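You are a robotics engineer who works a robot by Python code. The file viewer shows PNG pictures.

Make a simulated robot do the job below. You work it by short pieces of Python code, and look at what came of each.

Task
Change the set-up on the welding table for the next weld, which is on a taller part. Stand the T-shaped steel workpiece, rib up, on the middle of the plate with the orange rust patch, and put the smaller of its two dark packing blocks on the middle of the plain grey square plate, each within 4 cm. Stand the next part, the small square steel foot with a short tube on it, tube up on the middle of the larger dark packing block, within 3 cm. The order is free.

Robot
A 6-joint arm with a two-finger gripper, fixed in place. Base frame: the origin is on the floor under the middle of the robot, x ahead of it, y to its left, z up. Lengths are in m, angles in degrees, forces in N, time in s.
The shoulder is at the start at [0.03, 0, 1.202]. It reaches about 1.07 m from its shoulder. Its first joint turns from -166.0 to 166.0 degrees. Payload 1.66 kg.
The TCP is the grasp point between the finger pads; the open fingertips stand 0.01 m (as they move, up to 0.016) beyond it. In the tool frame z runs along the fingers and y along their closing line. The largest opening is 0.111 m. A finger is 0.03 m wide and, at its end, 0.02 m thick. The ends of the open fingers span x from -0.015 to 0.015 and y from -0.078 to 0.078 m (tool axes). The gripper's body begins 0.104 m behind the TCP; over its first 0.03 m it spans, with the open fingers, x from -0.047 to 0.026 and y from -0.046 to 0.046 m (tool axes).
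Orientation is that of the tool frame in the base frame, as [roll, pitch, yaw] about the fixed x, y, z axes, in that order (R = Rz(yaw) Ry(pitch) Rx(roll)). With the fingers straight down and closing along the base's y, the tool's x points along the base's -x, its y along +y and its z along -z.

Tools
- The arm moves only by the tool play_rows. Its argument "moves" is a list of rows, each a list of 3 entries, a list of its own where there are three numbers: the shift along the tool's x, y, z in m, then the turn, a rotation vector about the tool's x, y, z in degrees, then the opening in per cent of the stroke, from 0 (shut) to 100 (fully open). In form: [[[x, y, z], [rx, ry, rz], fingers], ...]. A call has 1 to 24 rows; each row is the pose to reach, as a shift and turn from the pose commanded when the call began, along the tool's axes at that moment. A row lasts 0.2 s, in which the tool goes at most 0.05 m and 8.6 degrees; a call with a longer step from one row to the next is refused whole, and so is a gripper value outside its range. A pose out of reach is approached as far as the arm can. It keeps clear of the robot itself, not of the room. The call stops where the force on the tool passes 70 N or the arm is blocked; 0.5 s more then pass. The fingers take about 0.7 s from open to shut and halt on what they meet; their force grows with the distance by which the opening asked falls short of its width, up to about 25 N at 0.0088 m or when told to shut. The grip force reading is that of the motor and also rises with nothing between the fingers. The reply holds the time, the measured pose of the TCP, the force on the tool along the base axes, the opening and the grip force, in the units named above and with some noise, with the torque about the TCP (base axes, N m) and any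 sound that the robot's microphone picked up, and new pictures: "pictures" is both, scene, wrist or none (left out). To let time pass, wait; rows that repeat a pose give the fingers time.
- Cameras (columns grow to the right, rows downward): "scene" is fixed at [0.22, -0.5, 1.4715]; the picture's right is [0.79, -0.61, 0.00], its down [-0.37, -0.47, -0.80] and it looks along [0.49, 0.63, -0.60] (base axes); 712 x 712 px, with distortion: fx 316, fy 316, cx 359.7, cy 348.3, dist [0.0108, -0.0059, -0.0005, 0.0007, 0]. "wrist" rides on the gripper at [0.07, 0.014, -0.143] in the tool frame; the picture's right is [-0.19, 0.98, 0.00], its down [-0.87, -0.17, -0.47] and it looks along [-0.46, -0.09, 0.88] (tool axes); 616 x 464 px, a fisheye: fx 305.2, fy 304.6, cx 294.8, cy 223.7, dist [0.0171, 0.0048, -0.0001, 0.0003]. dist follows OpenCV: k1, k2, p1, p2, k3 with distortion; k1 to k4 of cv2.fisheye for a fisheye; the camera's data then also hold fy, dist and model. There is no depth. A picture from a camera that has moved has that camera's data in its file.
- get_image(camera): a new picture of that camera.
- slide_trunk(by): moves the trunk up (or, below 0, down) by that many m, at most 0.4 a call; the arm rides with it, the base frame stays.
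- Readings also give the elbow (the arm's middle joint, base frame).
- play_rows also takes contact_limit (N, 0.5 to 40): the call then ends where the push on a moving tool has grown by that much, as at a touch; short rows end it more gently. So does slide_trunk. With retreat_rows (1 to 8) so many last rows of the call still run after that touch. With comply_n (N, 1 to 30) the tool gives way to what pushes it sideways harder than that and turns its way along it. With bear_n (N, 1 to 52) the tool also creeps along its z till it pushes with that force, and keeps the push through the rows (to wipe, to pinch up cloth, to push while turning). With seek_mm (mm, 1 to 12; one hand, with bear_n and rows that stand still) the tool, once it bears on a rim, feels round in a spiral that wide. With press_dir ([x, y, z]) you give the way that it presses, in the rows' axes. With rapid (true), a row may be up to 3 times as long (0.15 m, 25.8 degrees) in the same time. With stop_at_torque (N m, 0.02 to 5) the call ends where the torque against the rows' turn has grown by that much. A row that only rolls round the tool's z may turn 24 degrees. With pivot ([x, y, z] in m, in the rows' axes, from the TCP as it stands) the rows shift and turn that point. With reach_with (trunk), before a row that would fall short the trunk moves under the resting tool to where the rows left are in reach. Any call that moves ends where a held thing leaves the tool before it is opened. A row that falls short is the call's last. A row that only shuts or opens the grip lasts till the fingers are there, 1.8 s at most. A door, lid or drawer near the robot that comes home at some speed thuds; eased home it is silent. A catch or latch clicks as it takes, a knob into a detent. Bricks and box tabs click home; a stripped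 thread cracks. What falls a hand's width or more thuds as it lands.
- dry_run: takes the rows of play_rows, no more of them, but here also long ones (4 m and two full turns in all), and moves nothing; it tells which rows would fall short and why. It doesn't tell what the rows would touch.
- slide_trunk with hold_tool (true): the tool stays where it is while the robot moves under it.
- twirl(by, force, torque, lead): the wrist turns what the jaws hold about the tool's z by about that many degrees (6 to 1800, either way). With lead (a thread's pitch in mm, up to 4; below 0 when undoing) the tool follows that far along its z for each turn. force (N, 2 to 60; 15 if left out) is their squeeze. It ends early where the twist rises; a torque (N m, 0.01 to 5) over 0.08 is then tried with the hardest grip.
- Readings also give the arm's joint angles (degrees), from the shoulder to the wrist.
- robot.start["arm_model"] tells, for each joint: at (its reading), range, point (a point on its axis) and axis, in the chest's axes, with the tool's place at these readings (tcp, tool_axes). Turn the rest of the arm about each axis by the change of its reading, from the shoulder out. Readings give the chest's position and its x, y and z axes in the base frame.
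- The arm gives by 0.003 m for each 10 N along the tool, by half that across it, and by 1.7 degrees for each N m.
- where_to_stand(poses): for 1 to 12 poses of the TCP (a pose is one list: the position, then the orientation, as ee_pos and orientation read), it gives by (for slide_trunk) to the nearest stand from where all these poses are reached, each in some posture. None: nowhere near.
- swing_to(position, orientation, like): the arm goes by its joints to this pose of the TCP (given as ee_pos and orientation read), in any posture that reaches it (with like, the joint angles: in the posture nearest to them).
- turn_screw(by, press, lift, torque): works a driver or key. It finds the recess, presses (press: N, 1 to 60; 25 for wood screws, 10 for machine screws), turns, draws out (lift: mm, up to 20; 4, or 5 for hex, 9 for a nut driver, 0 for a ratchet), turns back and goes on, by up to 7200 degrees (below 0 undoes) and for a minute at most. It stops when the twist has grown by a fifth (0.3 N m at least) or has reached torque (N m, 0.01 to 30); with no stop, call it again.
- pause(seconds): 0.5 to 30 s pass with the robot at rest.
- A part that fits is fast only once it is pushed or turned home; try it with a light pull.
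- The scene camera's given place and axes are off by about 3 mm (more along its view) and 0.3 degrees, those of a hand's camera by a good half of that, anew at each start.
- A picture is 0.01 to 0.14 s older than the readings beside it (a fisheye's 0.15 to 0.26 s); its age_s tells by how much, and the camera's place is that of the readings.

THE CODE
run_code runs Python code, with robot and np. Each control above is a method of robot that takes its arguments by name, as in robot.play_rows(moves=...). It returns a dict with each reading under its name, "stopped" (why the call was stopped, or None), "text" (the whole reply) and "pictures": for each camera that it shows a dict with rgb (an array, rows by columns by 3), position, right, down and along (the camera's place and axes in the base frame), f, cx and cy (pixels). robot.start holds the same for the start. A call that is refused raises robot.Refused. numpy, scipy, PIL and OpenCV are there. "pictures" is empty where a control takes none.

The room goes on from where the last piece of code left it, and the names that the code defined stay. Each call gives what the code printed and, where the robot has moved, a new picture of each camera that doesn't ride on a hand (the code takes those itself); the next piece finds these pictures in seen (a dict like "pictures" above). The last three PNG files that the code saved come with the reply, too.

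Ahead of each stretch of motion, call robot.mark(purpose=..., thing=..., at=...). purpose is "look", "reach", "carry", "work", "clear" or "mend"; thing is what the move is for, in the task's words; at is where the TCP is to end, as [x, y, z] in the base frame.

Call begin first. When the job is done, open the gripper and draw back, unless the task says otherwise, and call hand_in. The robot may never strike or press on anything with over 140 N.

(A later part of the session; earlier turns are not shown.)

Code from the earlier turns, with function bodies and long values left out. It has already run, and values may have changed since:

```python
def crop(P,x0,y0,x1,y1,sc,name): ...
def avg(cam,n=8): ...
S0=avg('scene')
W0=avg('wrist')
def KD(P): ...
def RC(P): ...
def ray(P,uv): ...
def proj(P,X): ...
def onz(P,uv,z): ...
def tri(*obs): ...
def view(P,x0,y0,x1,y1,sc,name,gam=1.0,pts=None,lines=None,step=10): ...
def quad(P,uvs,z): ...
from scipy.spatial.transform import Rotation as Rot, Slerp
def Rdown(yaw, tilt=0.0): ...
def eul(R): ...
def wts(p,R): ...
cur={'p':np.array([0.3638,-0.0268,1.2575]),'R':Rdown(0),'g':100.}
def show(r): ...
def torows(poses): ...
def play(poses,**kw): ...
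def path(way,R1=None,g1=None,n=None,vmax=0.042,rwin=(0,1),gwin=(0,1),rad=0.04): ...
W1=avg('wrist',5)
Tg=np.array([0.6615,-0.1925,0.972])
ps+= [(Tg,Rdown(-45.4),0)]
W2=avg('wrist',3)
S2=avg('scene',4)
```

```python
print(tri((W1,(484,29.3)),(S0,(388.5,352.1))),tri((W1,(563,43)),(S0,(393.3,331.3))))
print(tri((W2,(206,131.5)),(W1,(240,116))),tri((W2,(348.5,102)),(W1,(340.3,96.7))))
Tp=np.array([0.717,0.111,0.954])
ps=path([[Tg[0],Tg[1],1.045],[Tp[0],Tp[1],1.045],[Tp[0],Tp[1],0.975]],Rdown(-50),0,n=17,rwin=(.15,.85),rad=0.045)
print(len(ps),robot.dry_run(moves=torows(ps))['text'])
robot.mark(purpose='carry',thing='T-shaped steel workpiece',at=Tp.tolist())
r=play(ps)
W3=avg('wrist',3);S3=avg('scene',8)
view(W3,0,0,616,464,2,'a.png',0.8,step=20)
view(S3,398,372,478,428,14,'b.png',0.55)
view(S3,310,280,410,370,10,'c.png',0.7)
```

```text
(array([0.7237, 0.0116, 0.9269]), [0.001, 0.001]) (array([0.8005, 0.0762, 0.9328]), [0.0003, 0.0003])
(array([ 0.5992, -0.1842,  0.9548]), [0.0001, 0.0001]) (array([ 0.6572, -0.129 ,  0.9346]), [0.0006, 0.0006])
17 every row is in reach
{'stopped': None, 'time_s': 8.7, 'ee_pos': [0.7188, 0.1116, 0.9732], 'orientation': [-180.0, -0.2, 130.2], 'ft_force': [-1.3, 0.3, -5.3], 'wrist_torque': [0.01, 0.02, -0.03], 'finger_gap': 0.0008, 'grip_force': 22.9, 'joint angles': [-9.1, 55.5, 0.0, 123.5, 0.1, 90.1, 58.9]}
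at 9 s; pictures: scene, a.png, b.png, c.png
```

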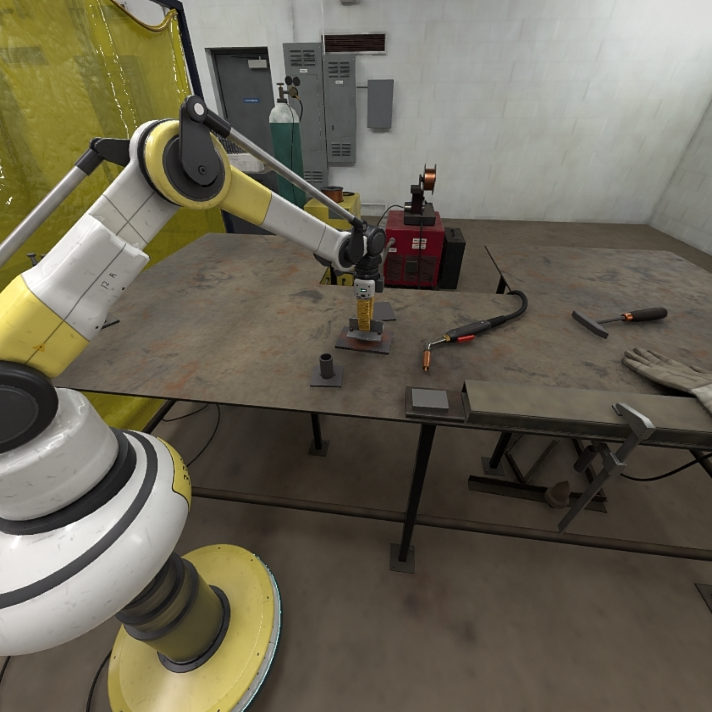

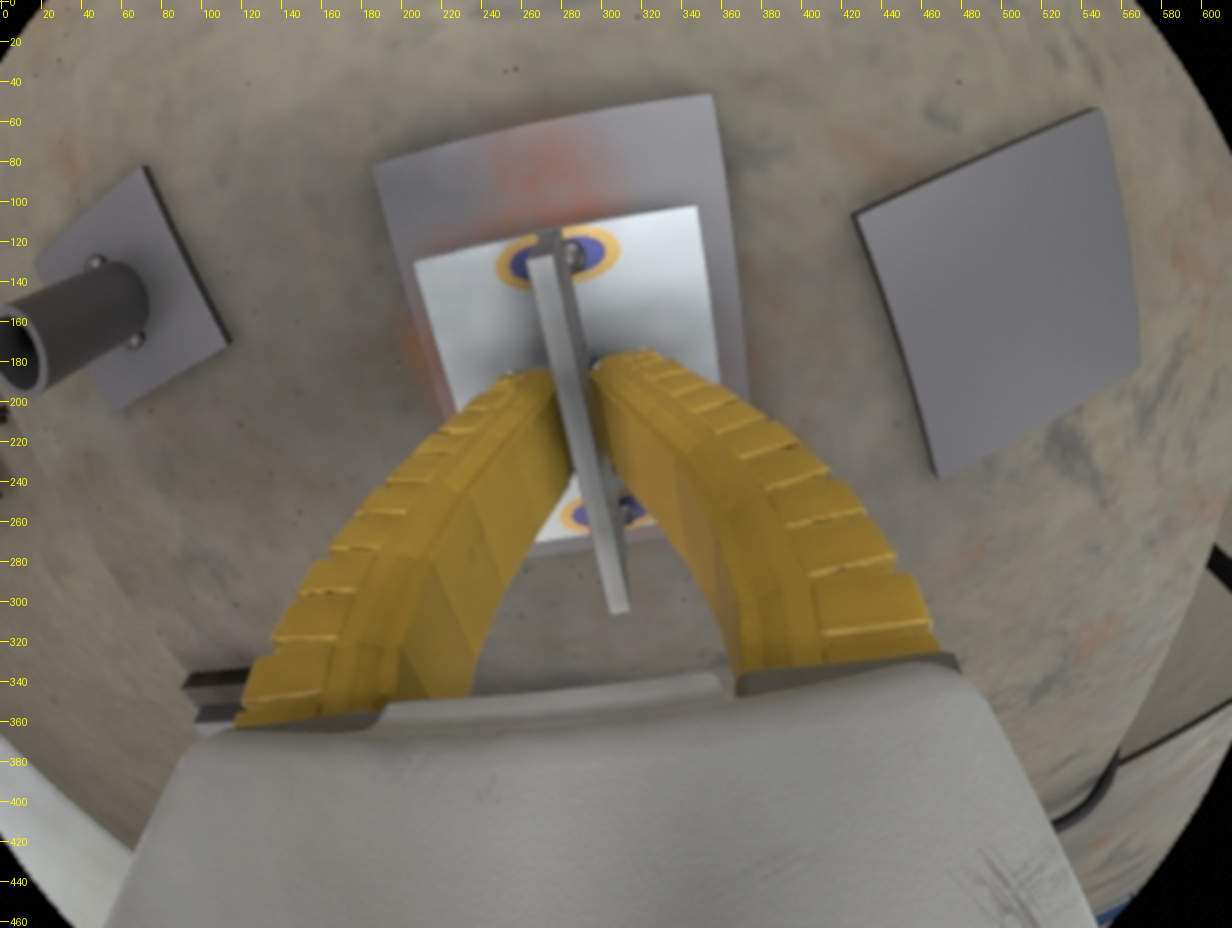

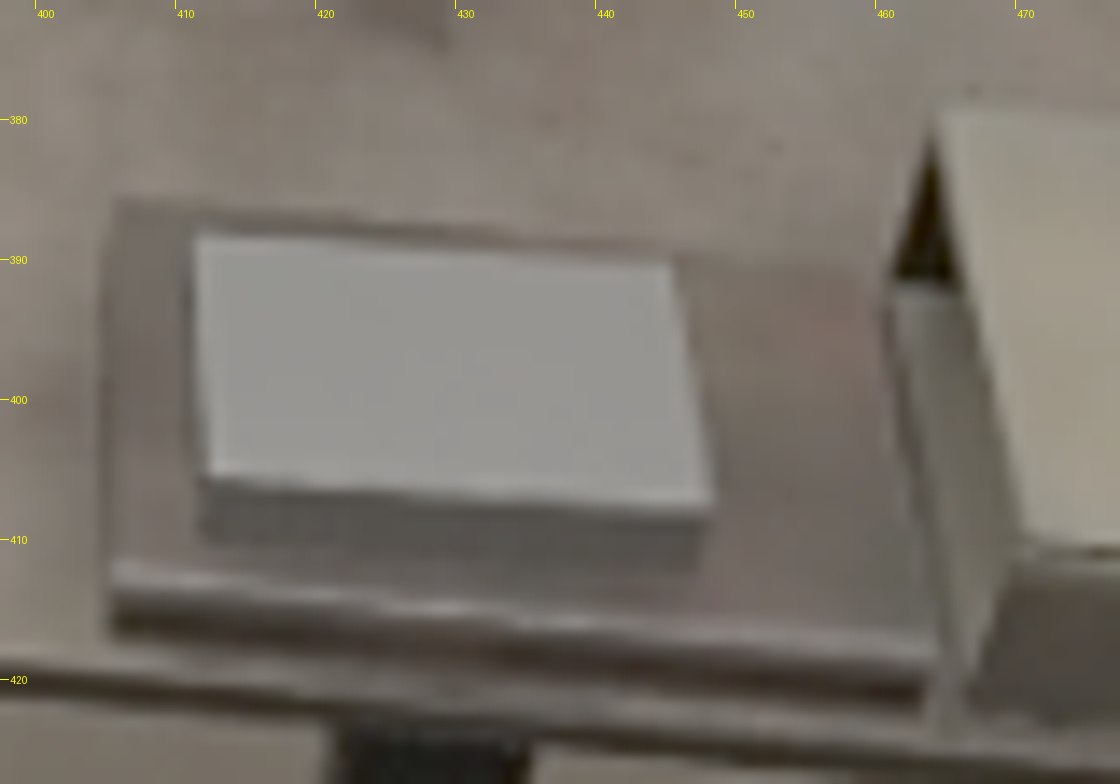

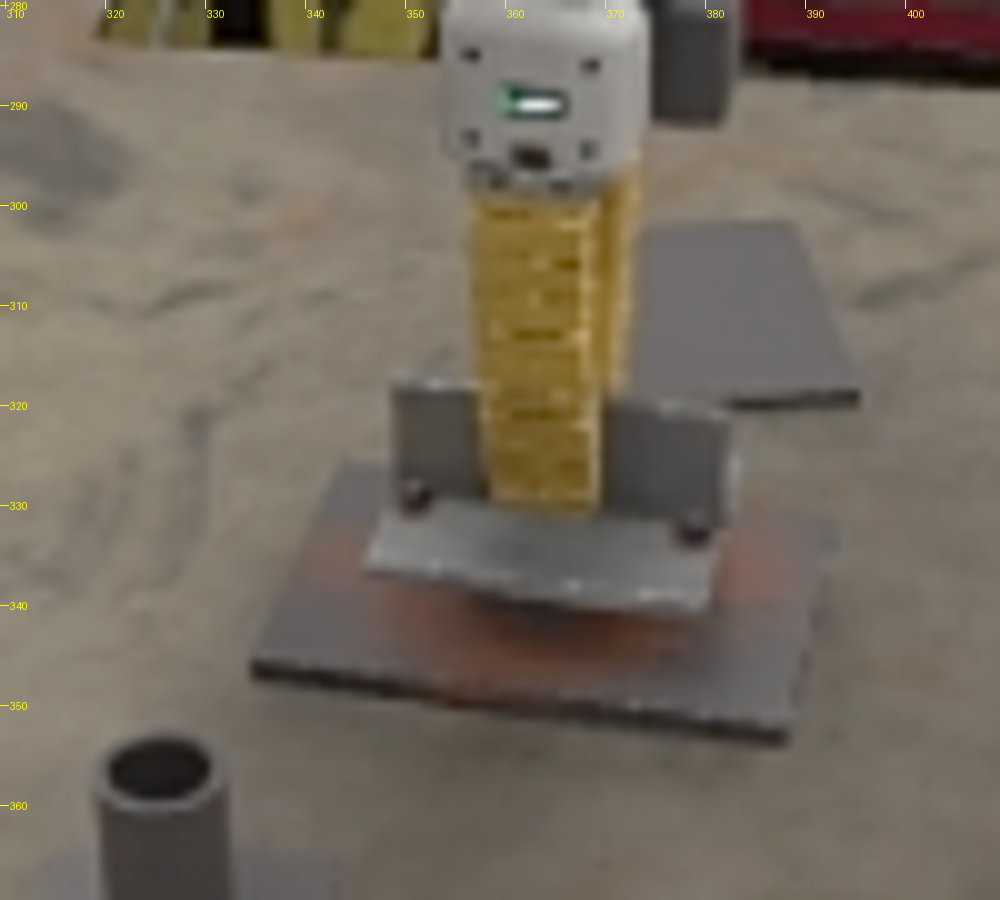

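```python
print('rust',tri((W3,(186,83.5)),(S0,(334.5,345.2))),tri((W3,(355.5,46.3)),(S0,(343.7,325.4))))
print('grey')
G=[]
for a,b in [((427.5,107),(360.3,320.3)),((469,238),(395.6,318.2)),((570,181),(388.6,301.5)),((549.5,53.5),(356.2,303.3))]:
    x=tri((W3,a),(S0,b));print(x);G.append(x[0])
print(np.mean(G,0))
print('foot',tri((W3,(70,82.5)),(S0,(314,364.6))),tri((W3,(113,171.5)),(S0,(343.2,365.2))))
sm=quad(S3,[(412.3,405.5),(448.5,407.8),(445.5,390),(411.3,388)],0.944)
bg=quad(S3,[(405.3,413),(464.5,418),(460,390.3),(405.7,385.5)],0.932)
```

```text
rust (array([0.6239, 0.1373, 0.9239]), [0.0009, 0.0009]) (array([0.7053, 0.2059, 0.9265]), [0.0, 0.0])
grey
(array([0.7668, 0.2   , 0.9247]), [0.0011, 0.0011])
(array([0.8693, 0.1406, 0.9214]), [0.0022, 0.0022])
(array([0.9301, 0.2416, 0.9215]), [0.0015, 0.0015])
(array([0.8255, 0.2977, 0.9264]), [0.0004, 0.0004])
[0.8479 0.22   0.9235]
foot (array([0.5324, 0.103 , 0.9186]), [0.001, 0.001]) (array([0.593 , 0.0524, 0.9191]), [0.0004, 0.0004])
[[ 0.6166 -0.1835  0.944 ]
 [ 0.6752 -0.2379  0.944 ]
 [ 0.7144 -0.1968  0.944 ]
 [ 0.6553 -0.1422  0.944 ]] 
 ctr [ 0.6654 -0.1901  0.944 ] len [0.08   0.0567 0.0804 0.0566] ang [ -42.8272   46.3605  137.2557 -133.163 ]
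[[ 0.5969 -0.1827  0.932 ]
 [ 0.6895 -0.273   0.932 ]
 [ 0.7525 -0.2121  0.932 ]
 [ 0.6607 -0.1193  0.932 ]] 
 ctr [ 0.6749 -0.1968  0.932 ] len [0.1294 0.0876 0.1305 0.0899] ang [ -44.2814   44.0451  134.6991 -135.1834]
at 9 s; pictures: none, as the robot has not moved
```

```python
Tp=np.array([0.7155,0.1105,0.954])
robot.mark(purpose='carry',thing='T-shaped steel workpiece',at=Tp.tolist())
zs=[0.970,0.965,0.961,0.958]+list(np.arange(0.956,0.940,-0.002))
ps=[(np.array([Tp[0],Tp[1],z]),cur['R'],0) for z in zs]
r=play(ps,contact_limit=4)
print(r['text'])
```

```text
{'stopped': "stopped in row 10: the force on the tool changed by as much as was asked; the commanded pose now lies on the row's line, as far along as the tool got", 'time_s': 11.2, 'ee_pos': [0.7158, 0.111, 0.9514], 'orientation': [-179.9, -0.2, 130.3], 'ft_force': [-0.6, 0.1, -4.6], 'wrist_torque': [0.02, 0.03, 0.0], 'finger_gap': 0.0014, 'grip_force': 23.1, 'joint angles': [-9.1, 57.3, 0.0, 125.9, 0.0, 90.1, 58.9]}
time_s: 11.2
ee_pos: [0.7158, 0.111, 0.9514]
orientation: [-179.9, -0.2, 130.3]
ft_force: [-0.6, 0.1, -4.6]
wrist_torque: [0.02, 0.03, 0.0]
finger_gap: 0.0014
grip_force: 23.1
joint angles: [-9.1, 57.3, 0.0, 125.9, 0.0, 90.1, 58.9]
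elbow: [0.3395, 0.0474, 1.4047]
joints allow a turn about the tool's z of: [110.0, -230.0]
trunk travel left (down, up): [-0.2, 0.39]
chest position: [0.0007, -0.0003, 1.2023]
chest axes: [[1.0, 0.0, -0.0003], [0.0, 1.0, -0.0001], [0.0003, 0.0001, 1.0]]
stopped in row 10: the force on the tool changed by as much as was asked; the commanded pose now lies on the row's line, as far along as the tool got
at 11 s; pictures: scene
```

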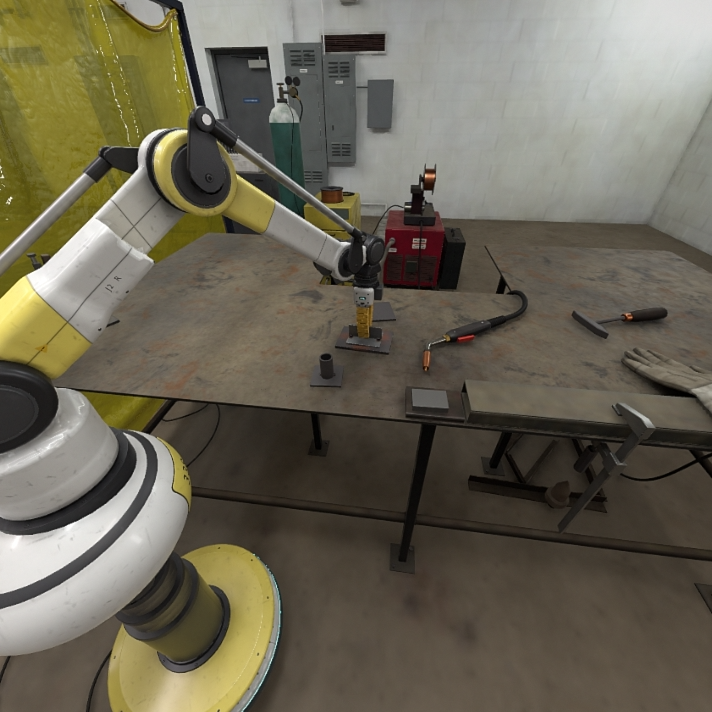

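```python
for yaw in (-31,-10,5,15):
  for t in (18,20,22,25,30):
    print(yaw,t,[wts([0.848,0.22,z],Rdown(yaw,t)) for z in (0.935,0.97,1.02)])
```

```text
-31 18 ['by: None', 'by: None', 'by: None']
-31 20 ['by: None', 'by: None', 'by: None']
-31 22 ['by: None', 'by: None', 'by: None']
-31 25 ['by: None', 'by: 0.0', 'by: None']
-31 30 ['by: 0.0', 'by: 0.0', 'by: 0.0']
-10 18 ['by: None', 'by: 0.0', 'by: None']
-10 20 ['by: 0.0', 'by: 0.0', 'by: 0.0']
-10 22 ['by: 0.0', 'by: 0.0', 'by: 0.0']
-10 25 ['by: 0.0', 'by: 0.0', 'by: 0.0']
-10 30 ['by: 0.0', 'by: 0.0', 'by: 0.0']
5 18 ['by: 0.0', 'by: 0.0', 'by: 0.0']
5 20 ['by: 0.0', 'by: 0.0', 'by: 0.0']
5 22 ['by: 0.0', 'by: 0.0', 'by: 0.0']
5 25 ['by: 0.0', 'by: 0.0', 'by: 0.0']
5 30 ['by: 0.0', 'by: 0.0', 'by: 0.0']
15 18 ['by: 0.0', 'by: 0.0', 'by: 0.0']
15 20 ['by: 0.0', 'by: 0.0', 'by: 0.0']
15 22 ['by: 0.0', 'by: 0.0', 'by: 0.0']
15 25 ['by: 0.0', 'by: 0.0', 'by: 0.0']
15 30 ['by: 0.0', 'by: 0.0', 'by: 0.0']
at 11 s; pictures: scene
```

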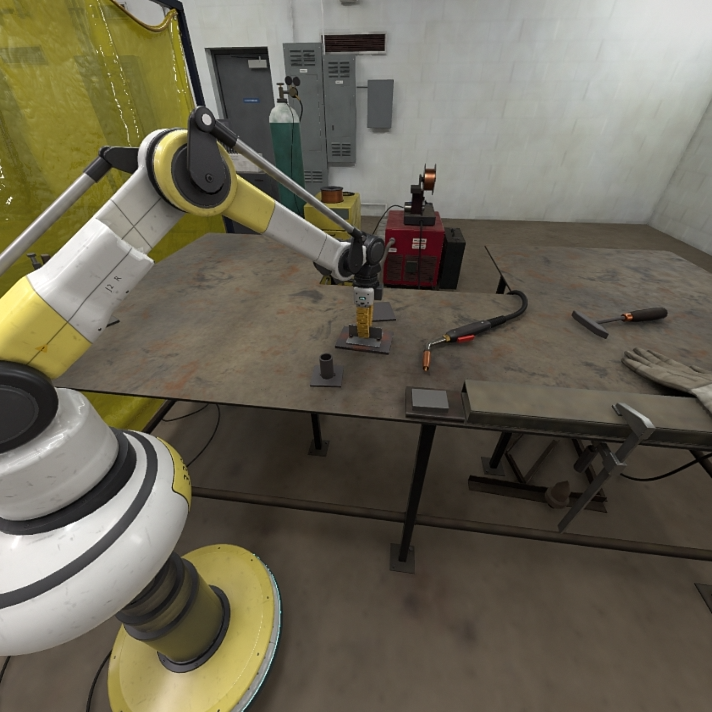

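```python
p=cur['p']+np.array([0,0,-0.0015])
robot.mark(purpose='clear',thing='T-shaped steel workpiece',at=p.tolist())
r=play([(p,cur['R'],0),(p,cur['R'],35)])
Bc=np.array([0.6655,-0.190,0.951]);RB=Rdown(-43,20)
robot.mark(purpose='reach',thing='smaller dark packing block',at=Bc.tolist())
ps=path([[p[0],p[1],1.045],[Bc[0],Bc[1],1.045],[Bc[0],Bc[1],1.005]],RB,75,n=14,rwin=(.18,.9),gwin=(.1,.7),rad=0.04)
print(len(ps),robot.dry_run(moves=torows(ps))['text'])
r=play(ps)
W4=avg('wrist',5);S4=avg('scene',6)
view(W4,0,0,616,464,2,'a.png',0.8,step=20)
view(W4,200,100,380,290,6,'b.png',0.6)
view(S4,310,300,480,430,6,'c.png',0.7)
```

```text
{'stopped': None, 'time_s': 12.2, 'ee_pos': [0.7156, 0.1098, 0.9488], 'orientation': [-180.0, -0.1, 130.0], 'ft_force': [0.7, -0.2, -0.3], 'wrist_torque': [0.03, -0.02, 0.01], 'finger_gap': 0.0398, 'grip_force': 1.8, 'joint angles': [-9.1, 57.6, 0.0, 126.1, 0.0, 90.1, 59.1]}
14 every row is in reach
{'stopped': None, 'time_s': 15.4, 'ee_pos': [0.6651, -0.1915, 1.0041], 'orientation': [179.9, 19.9, 137.2], 'ft_force': [-0.5, -0.5, -1.8], 'wrist_torque': [-0.03, -0.02, -0.02], 'finger_gap': 0.0822, 'grip_force': 0.9, 'joint angles': [13.1, 40.9, 0.0, 135.4, -10.2, 72.7, 31.3]}
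at 15 s; pictures: scene, a.png, b.png, c.png
```

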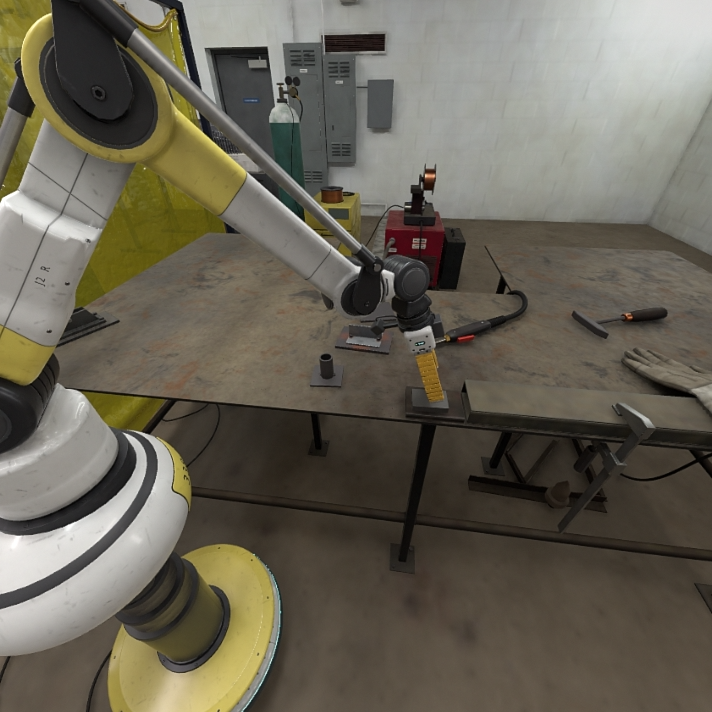

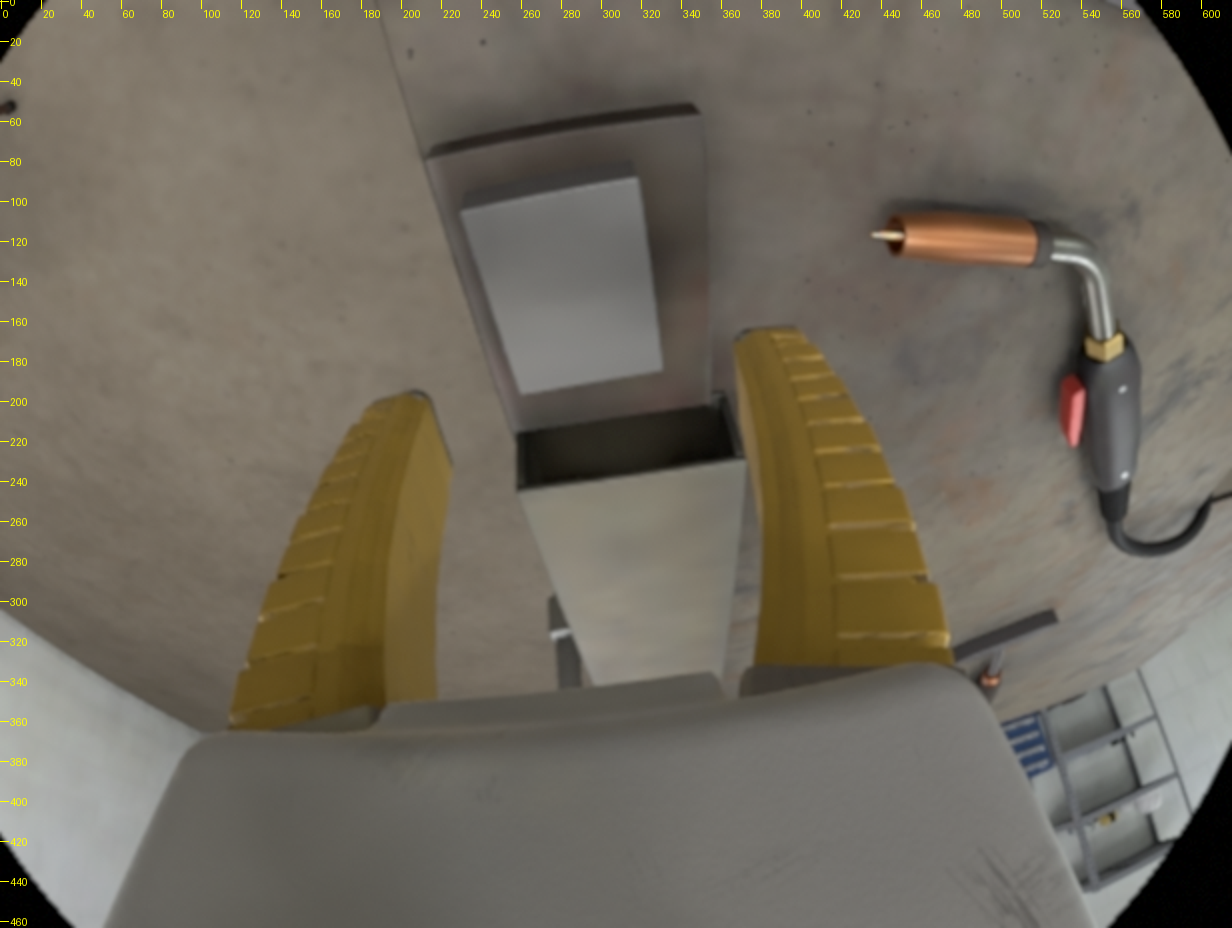

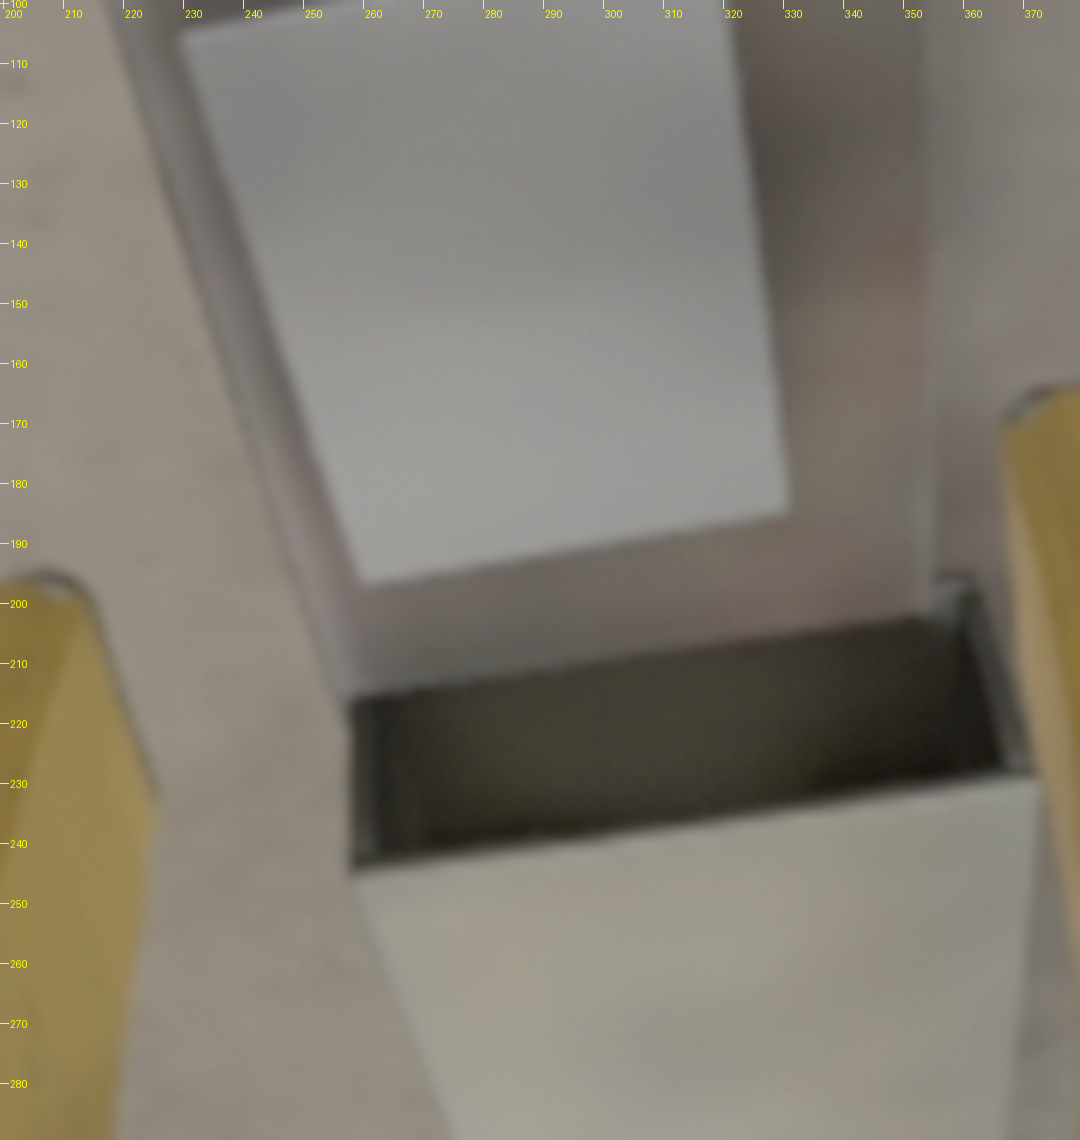

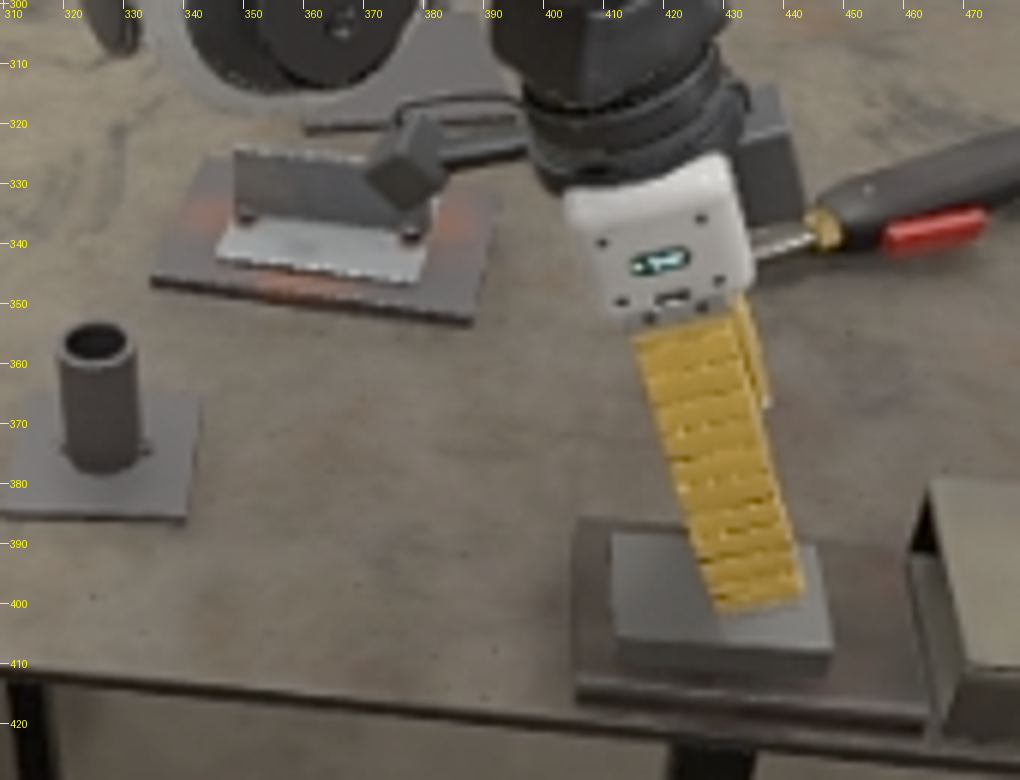

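```python
view(W4,200,40,380,225,6,'b.png',0.6)
B=[]
for a,b in [((229.5,105),(412.3,405.5)),((259.7,197),(448.5,407.8)),((331.3,184.5),(445.5,390)),((319,87.7),(411.3,388))]:
    x=tri((W4,a),(S3,b));print(x);B.append(x[0])
print(np.mean(B,0))
print('small bottom',tri((W4,(232,96)),(S3,(411.8,410))))
L=[]
for a,b in [((212,78.5),(405.3,413)),((256.5,215.5),(464.5,418)),((354,202),(460,390.3)),((350,56),(405.7,385.5))]:
    x=tri((W4,a),(S3,b));print(x);L.append(x[0])
print(np.mean(L,0))
q=quad(W4,[(229.5,105),(259.7,197),(331.3,184.5),(319,87.7)],np.mean(B,0)[2])
```

```text
(array([ 0.6158, -0.1835,  0.9443]), [0.0005, 0.0005])
(array([ 0.6731, -0.2381,  0.9443]), [0.0015, 0.0015])
(array([ 0.7106, -0.1979,  0.9452]), [0.002, 0.002])
(array([ 0.6524, -0.1439,  0.9466]), [0.0007, 0.0007])
[ 0.663  -0.1909  0.9451]
small bottom (array([ 0.616 , -0.1839,  0.9297]), [0.0005, 0.0005])
(array([ 0.599 , -0.1804,  0.9284]), [0.0004, 0.0004])
(array([ 0.6907, -0.2714,  0.928 ]), [0.0018, 0.0018])
(array([ 0.7529, -0.2108,  0.9284]), [0.0022, 0.0022])
(array([ 0.6593, -0.1193,  0.9323]), [0.001, 0.001])
[ 0.6755 -0.1955  0.9293]
[[ 0.6152 -0.1828  0.9451]
 [ 0.6711 -0.2364  0.9451]
 [ 0.7082 -0.1969  0.9451]
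 [ 0.6523 -0.1439  0.9451]] 
 ctr [ 0.6617 -0.19    0.9451] len [0.0775 0.0542 0.077  0.0538] ang [ -43.7618   46.7788  136.5207 -133.6695]
at 15 s; pictures: b.png
```

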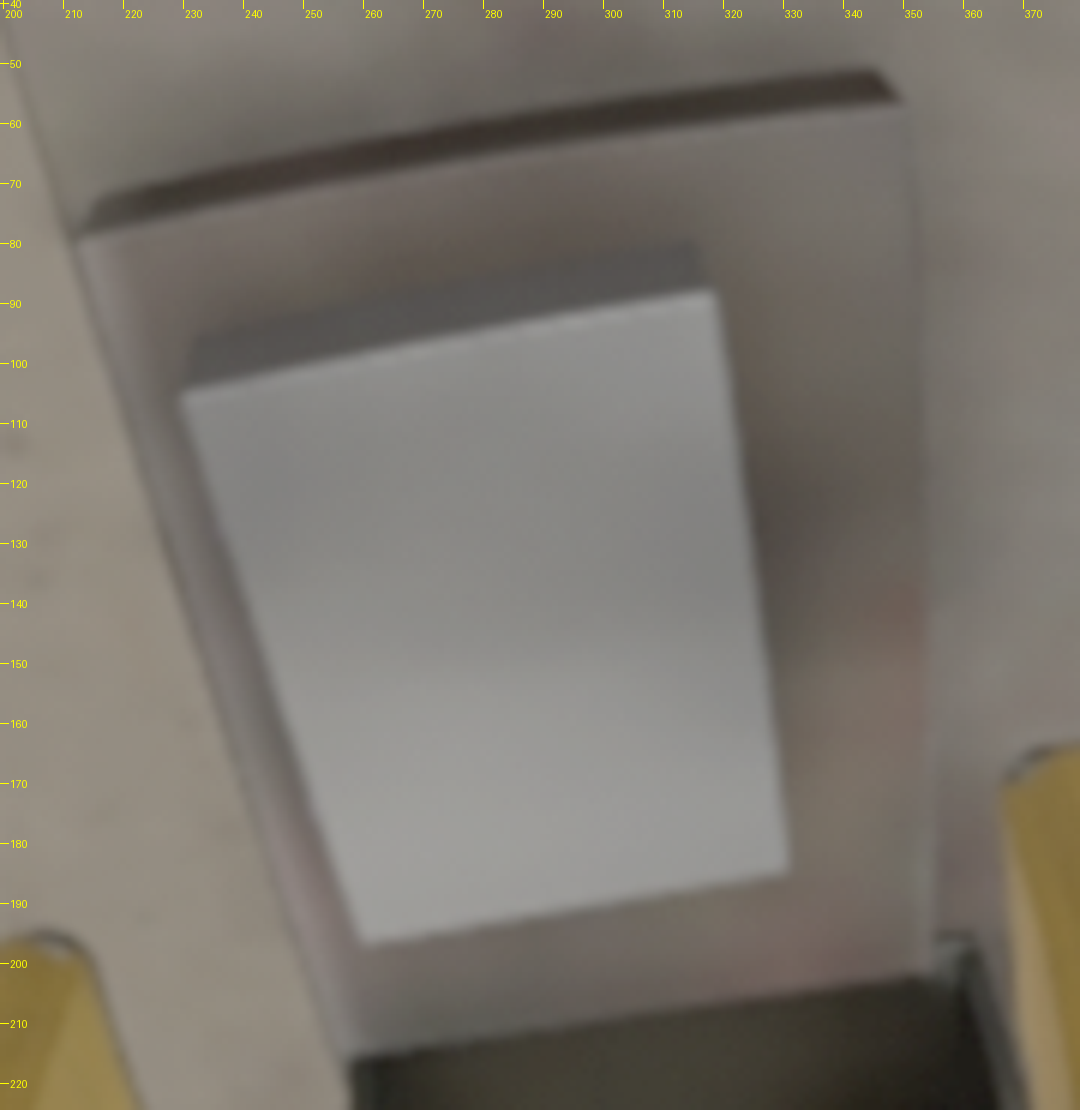

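```python
Bc=np.array([0.663,-0.191,0.9505]);RB=Rdown(-43.3,20)
robot.mark(purpose='reach',thing='smaller dark packing block',at=Bc.tolist())
ps=path([Bc],RB,68,n=6)+[(Bc,RB,68),(Bc,RB,0)]
r=play(ps)
W5=avg('wrist',3);S5=avg('scene',6)
view(W5,0,0,616,464,2,'a.png',0.8,step=20)
view(S5,390,350,480,430,11,'b.png',0.6)
```

```text
{'stopped': None, 'time_s': 18.1, 'ee_pos': [0.6627, -0.1908, 0.9503], 'orientation': [180.0, 20.2, 136.6], 'ft_force': [0.2, -0.1, 2.8], 'wrist_torque': [0.02, 0.04, 0.02], 'finger_gap': 0.0535, 'grip_force': 25.4, 'joint angles': [13.0, 46.9, 0.0, 142.2, -10.4, 72.7, 31.9]}
at 18 s; pictures: scene, a.png, b.png
```

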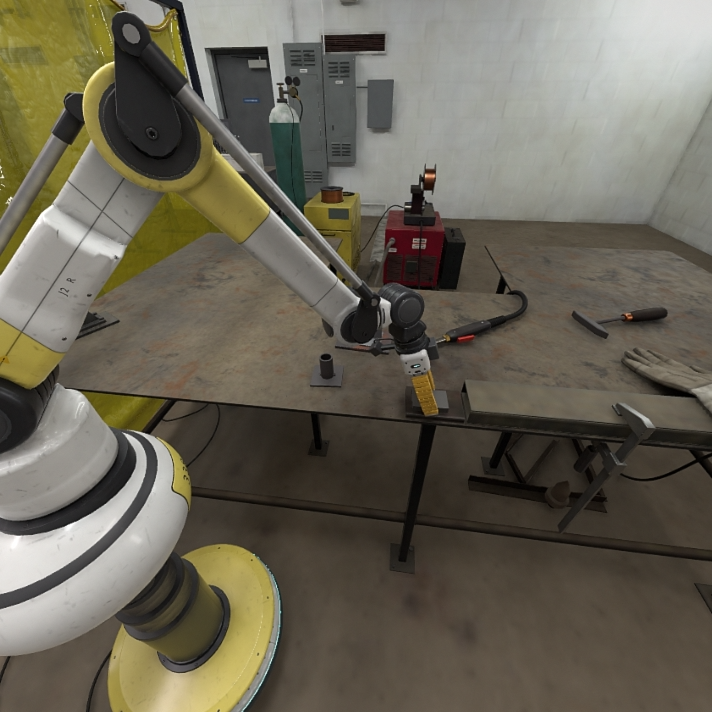

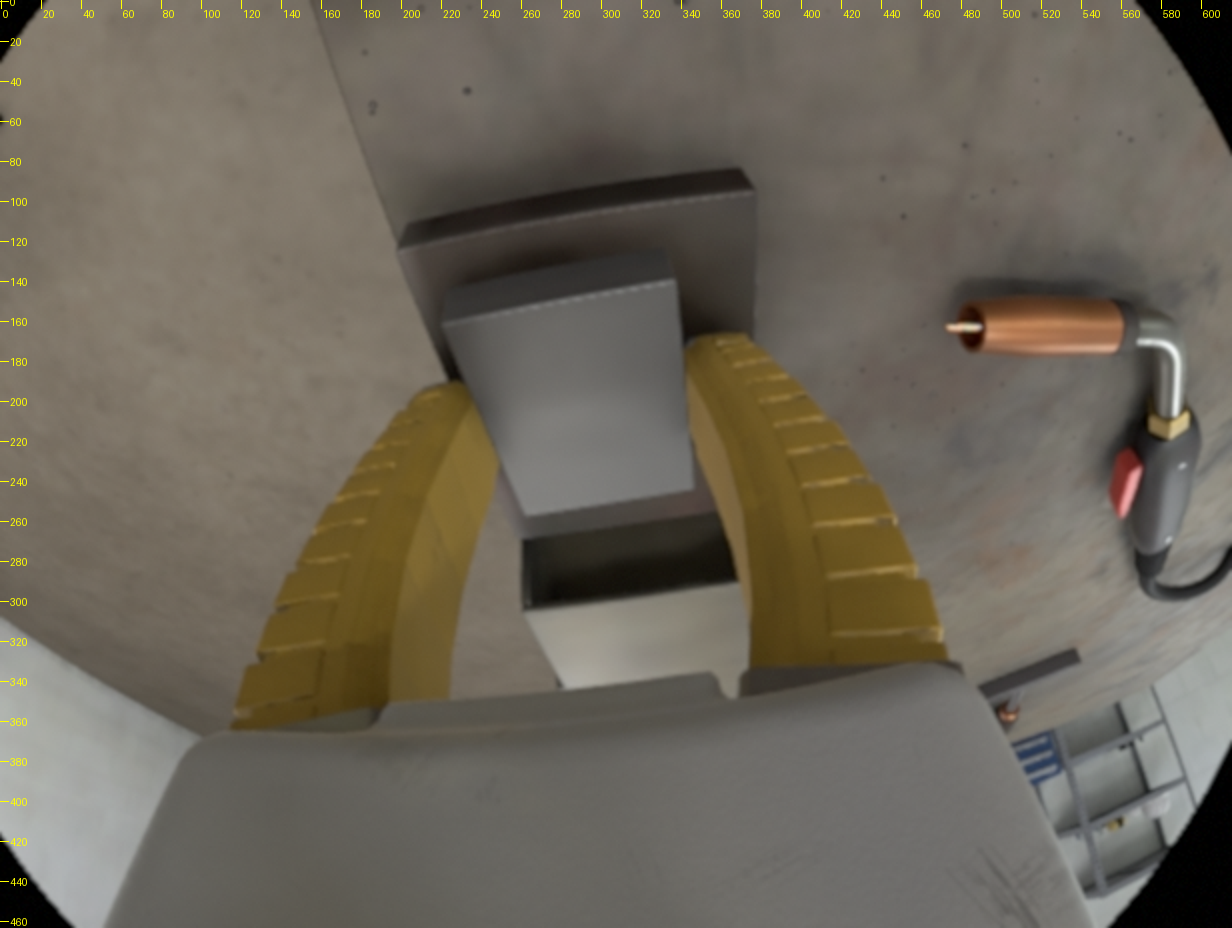

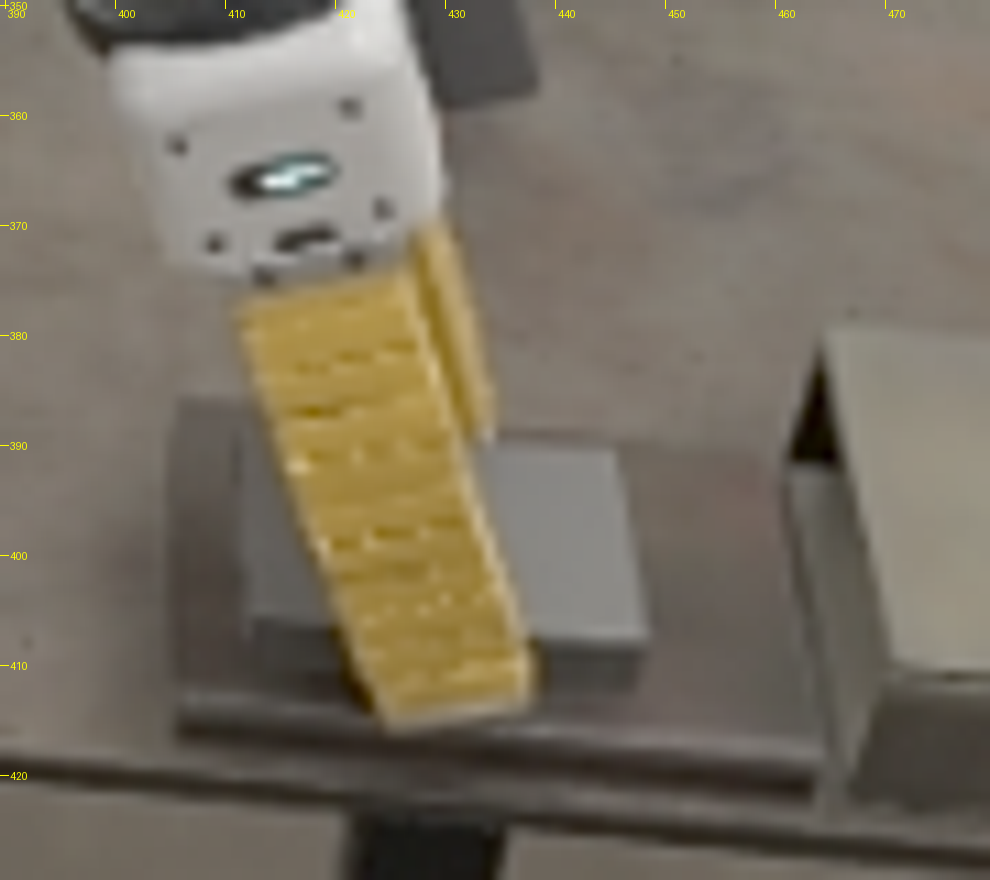

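```python
Gp=np.array([0.848,0.220,0.944])
robot.mark(purpose='carry',thing='smaller dark packing block',at=Gp.tolist())
r=play(path([[Bc[0],Bc[1],0.985]],n=4))
W6=avg('wrist',3);S6=avg('scene',6)
view(W6,0,0,616,464,2,'a.png',0.8,step=20)
view(S6,390,350,480,430,11,'b.png',0.6)
```

```text
{'stopped': None, 'time_s': 19.2, 'ee_pos': [0.6632, -0.1908, 0.9839], 'orientation': [179.9, 20.1, 136.6], 'ft_force': [0.1, 0.6, -5.2], 'wrist_torque': [0.05, 0.02, 0.02], 'finger_gap': 0.0526, 'grip_force': 24.5, 'joint angles': [13.1, 42.9, 0.0, 138.2, -10.4, 72.7, 31.8]}
at 19 s; pictures: scene, a.png, b.png
```

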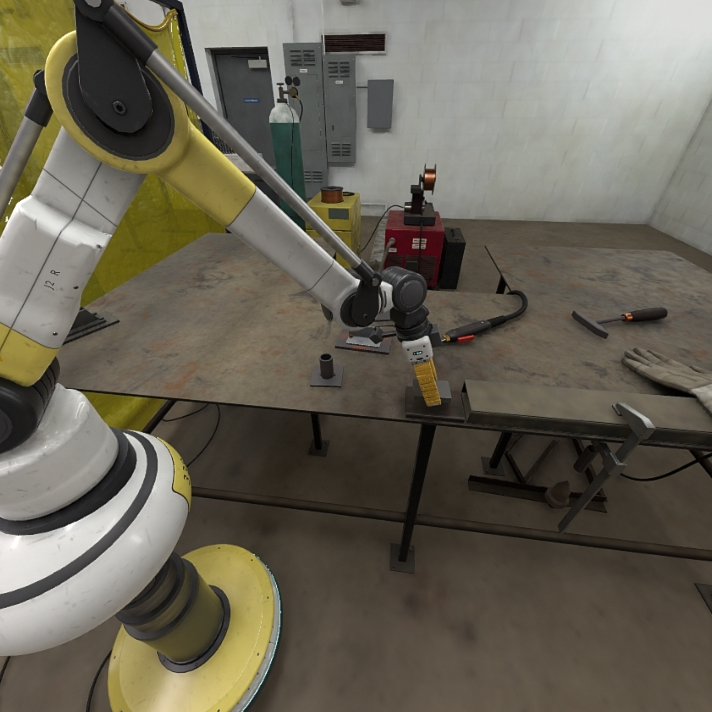

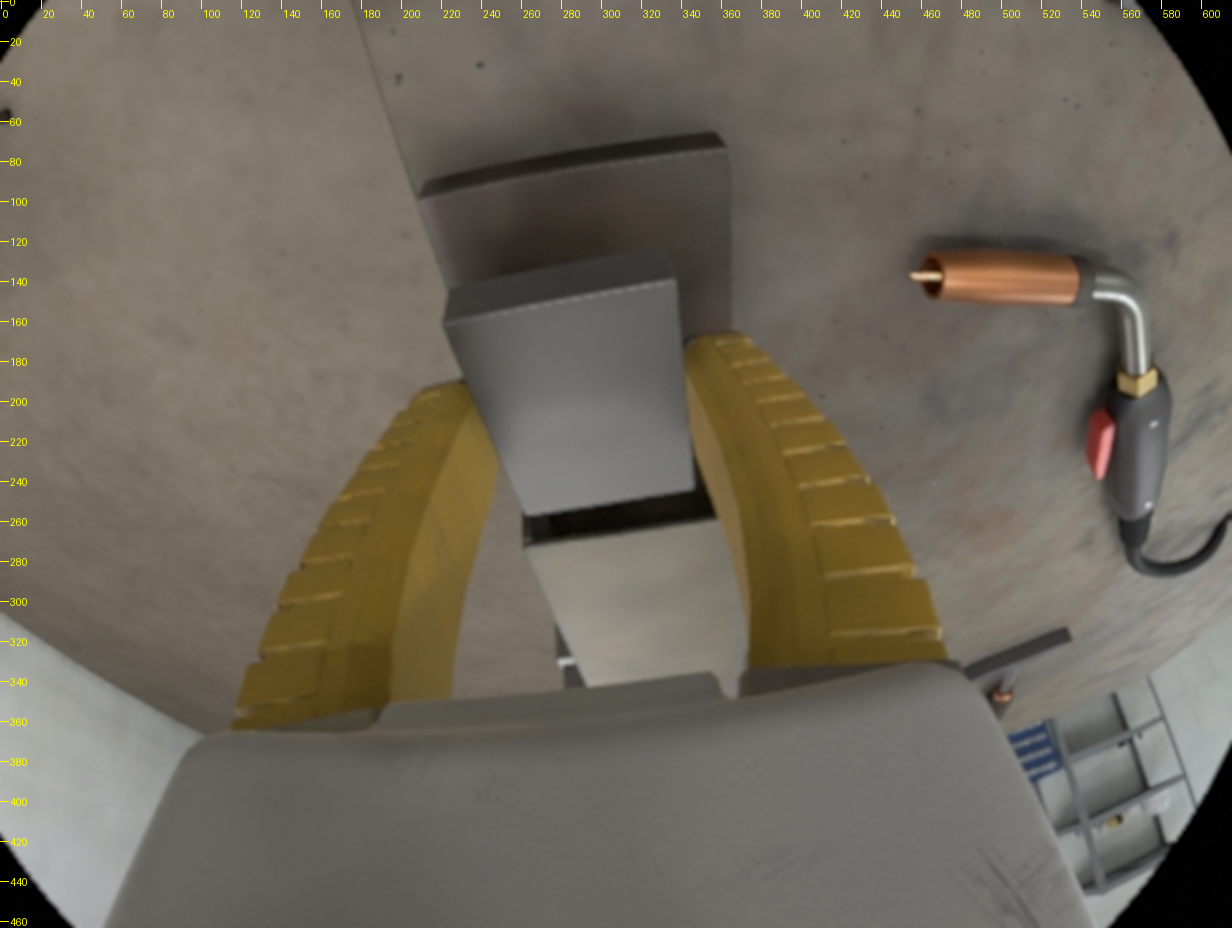

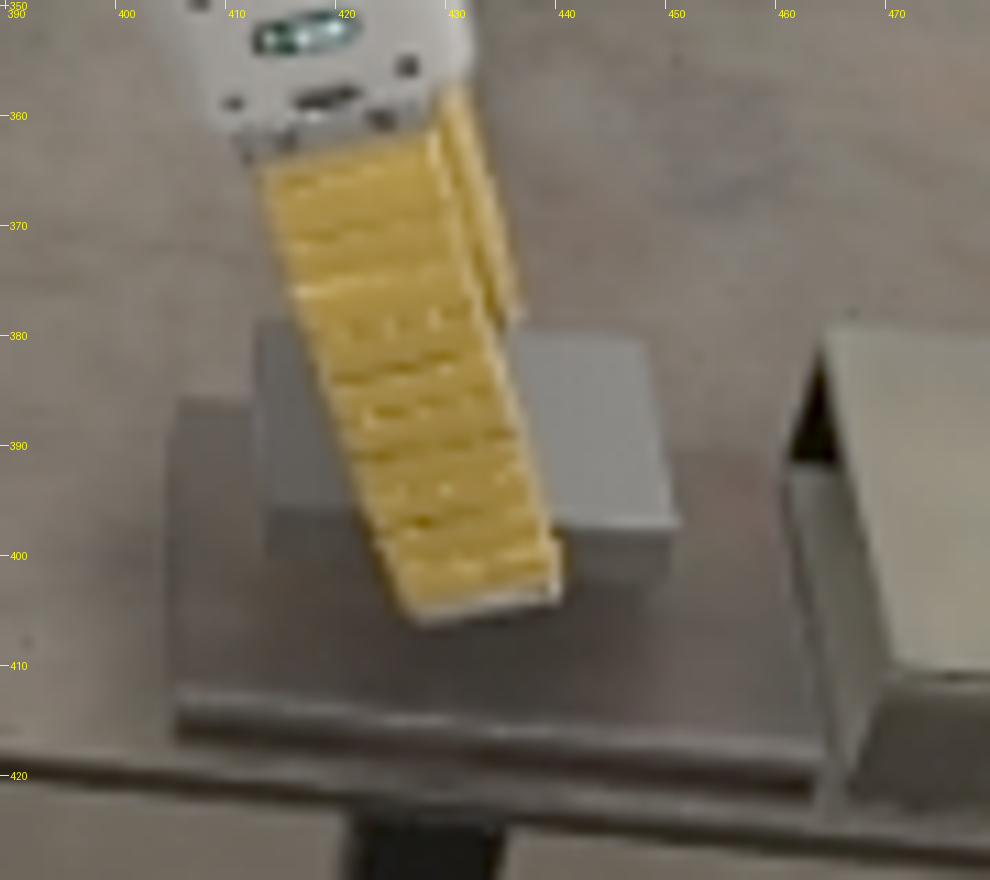

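```python
RG=Rdown(8,20)
ps=path([[Bc[0]+0.005,Bc[1]+0.015,1.03],[Gp[0],Gp[1],1.03],[Gp[0],Gp[1],0.962]],RG,n=20,rwin=(.08,.9),rad=0.045)
d=robot.dry_run(moves=torows(ps))['text'];print(len(ps),d)
if 'every row' in d:
    robot.mark(purpose='carry',thing='smaller dark packing block',at=Gp.tolist())
    r=play(ps)
    W7=avg('wrist',3);S7=avg('scene',6)
    view(W7,0,0,616,464,2,'a.png',0.8,step=20,pts=proj(W7,np.array(G)))
    view(S7,320,270,420,360,10,'b.png',0.7)
```

```text
20 every row is in reach
{'stopped': None, 'time_s': 23.5, 'ee_pos': [0.8469, 0.2188, 0.9617], 'orientation': [180.0, 19.8, -172.0], 'ft_force': [-0.5, 0.0, -6.1], 'wrist_torque': [0.01, -0.02, 0.02], 'finger_gap': 0.0526, 'grip_force': 24.5, 'joint angles': [-15.8, 68.3, 0.0, 114.6, -2.7, 70.3, 8.3]}
at 24 s; pictures: scene, a.png, b.png
```

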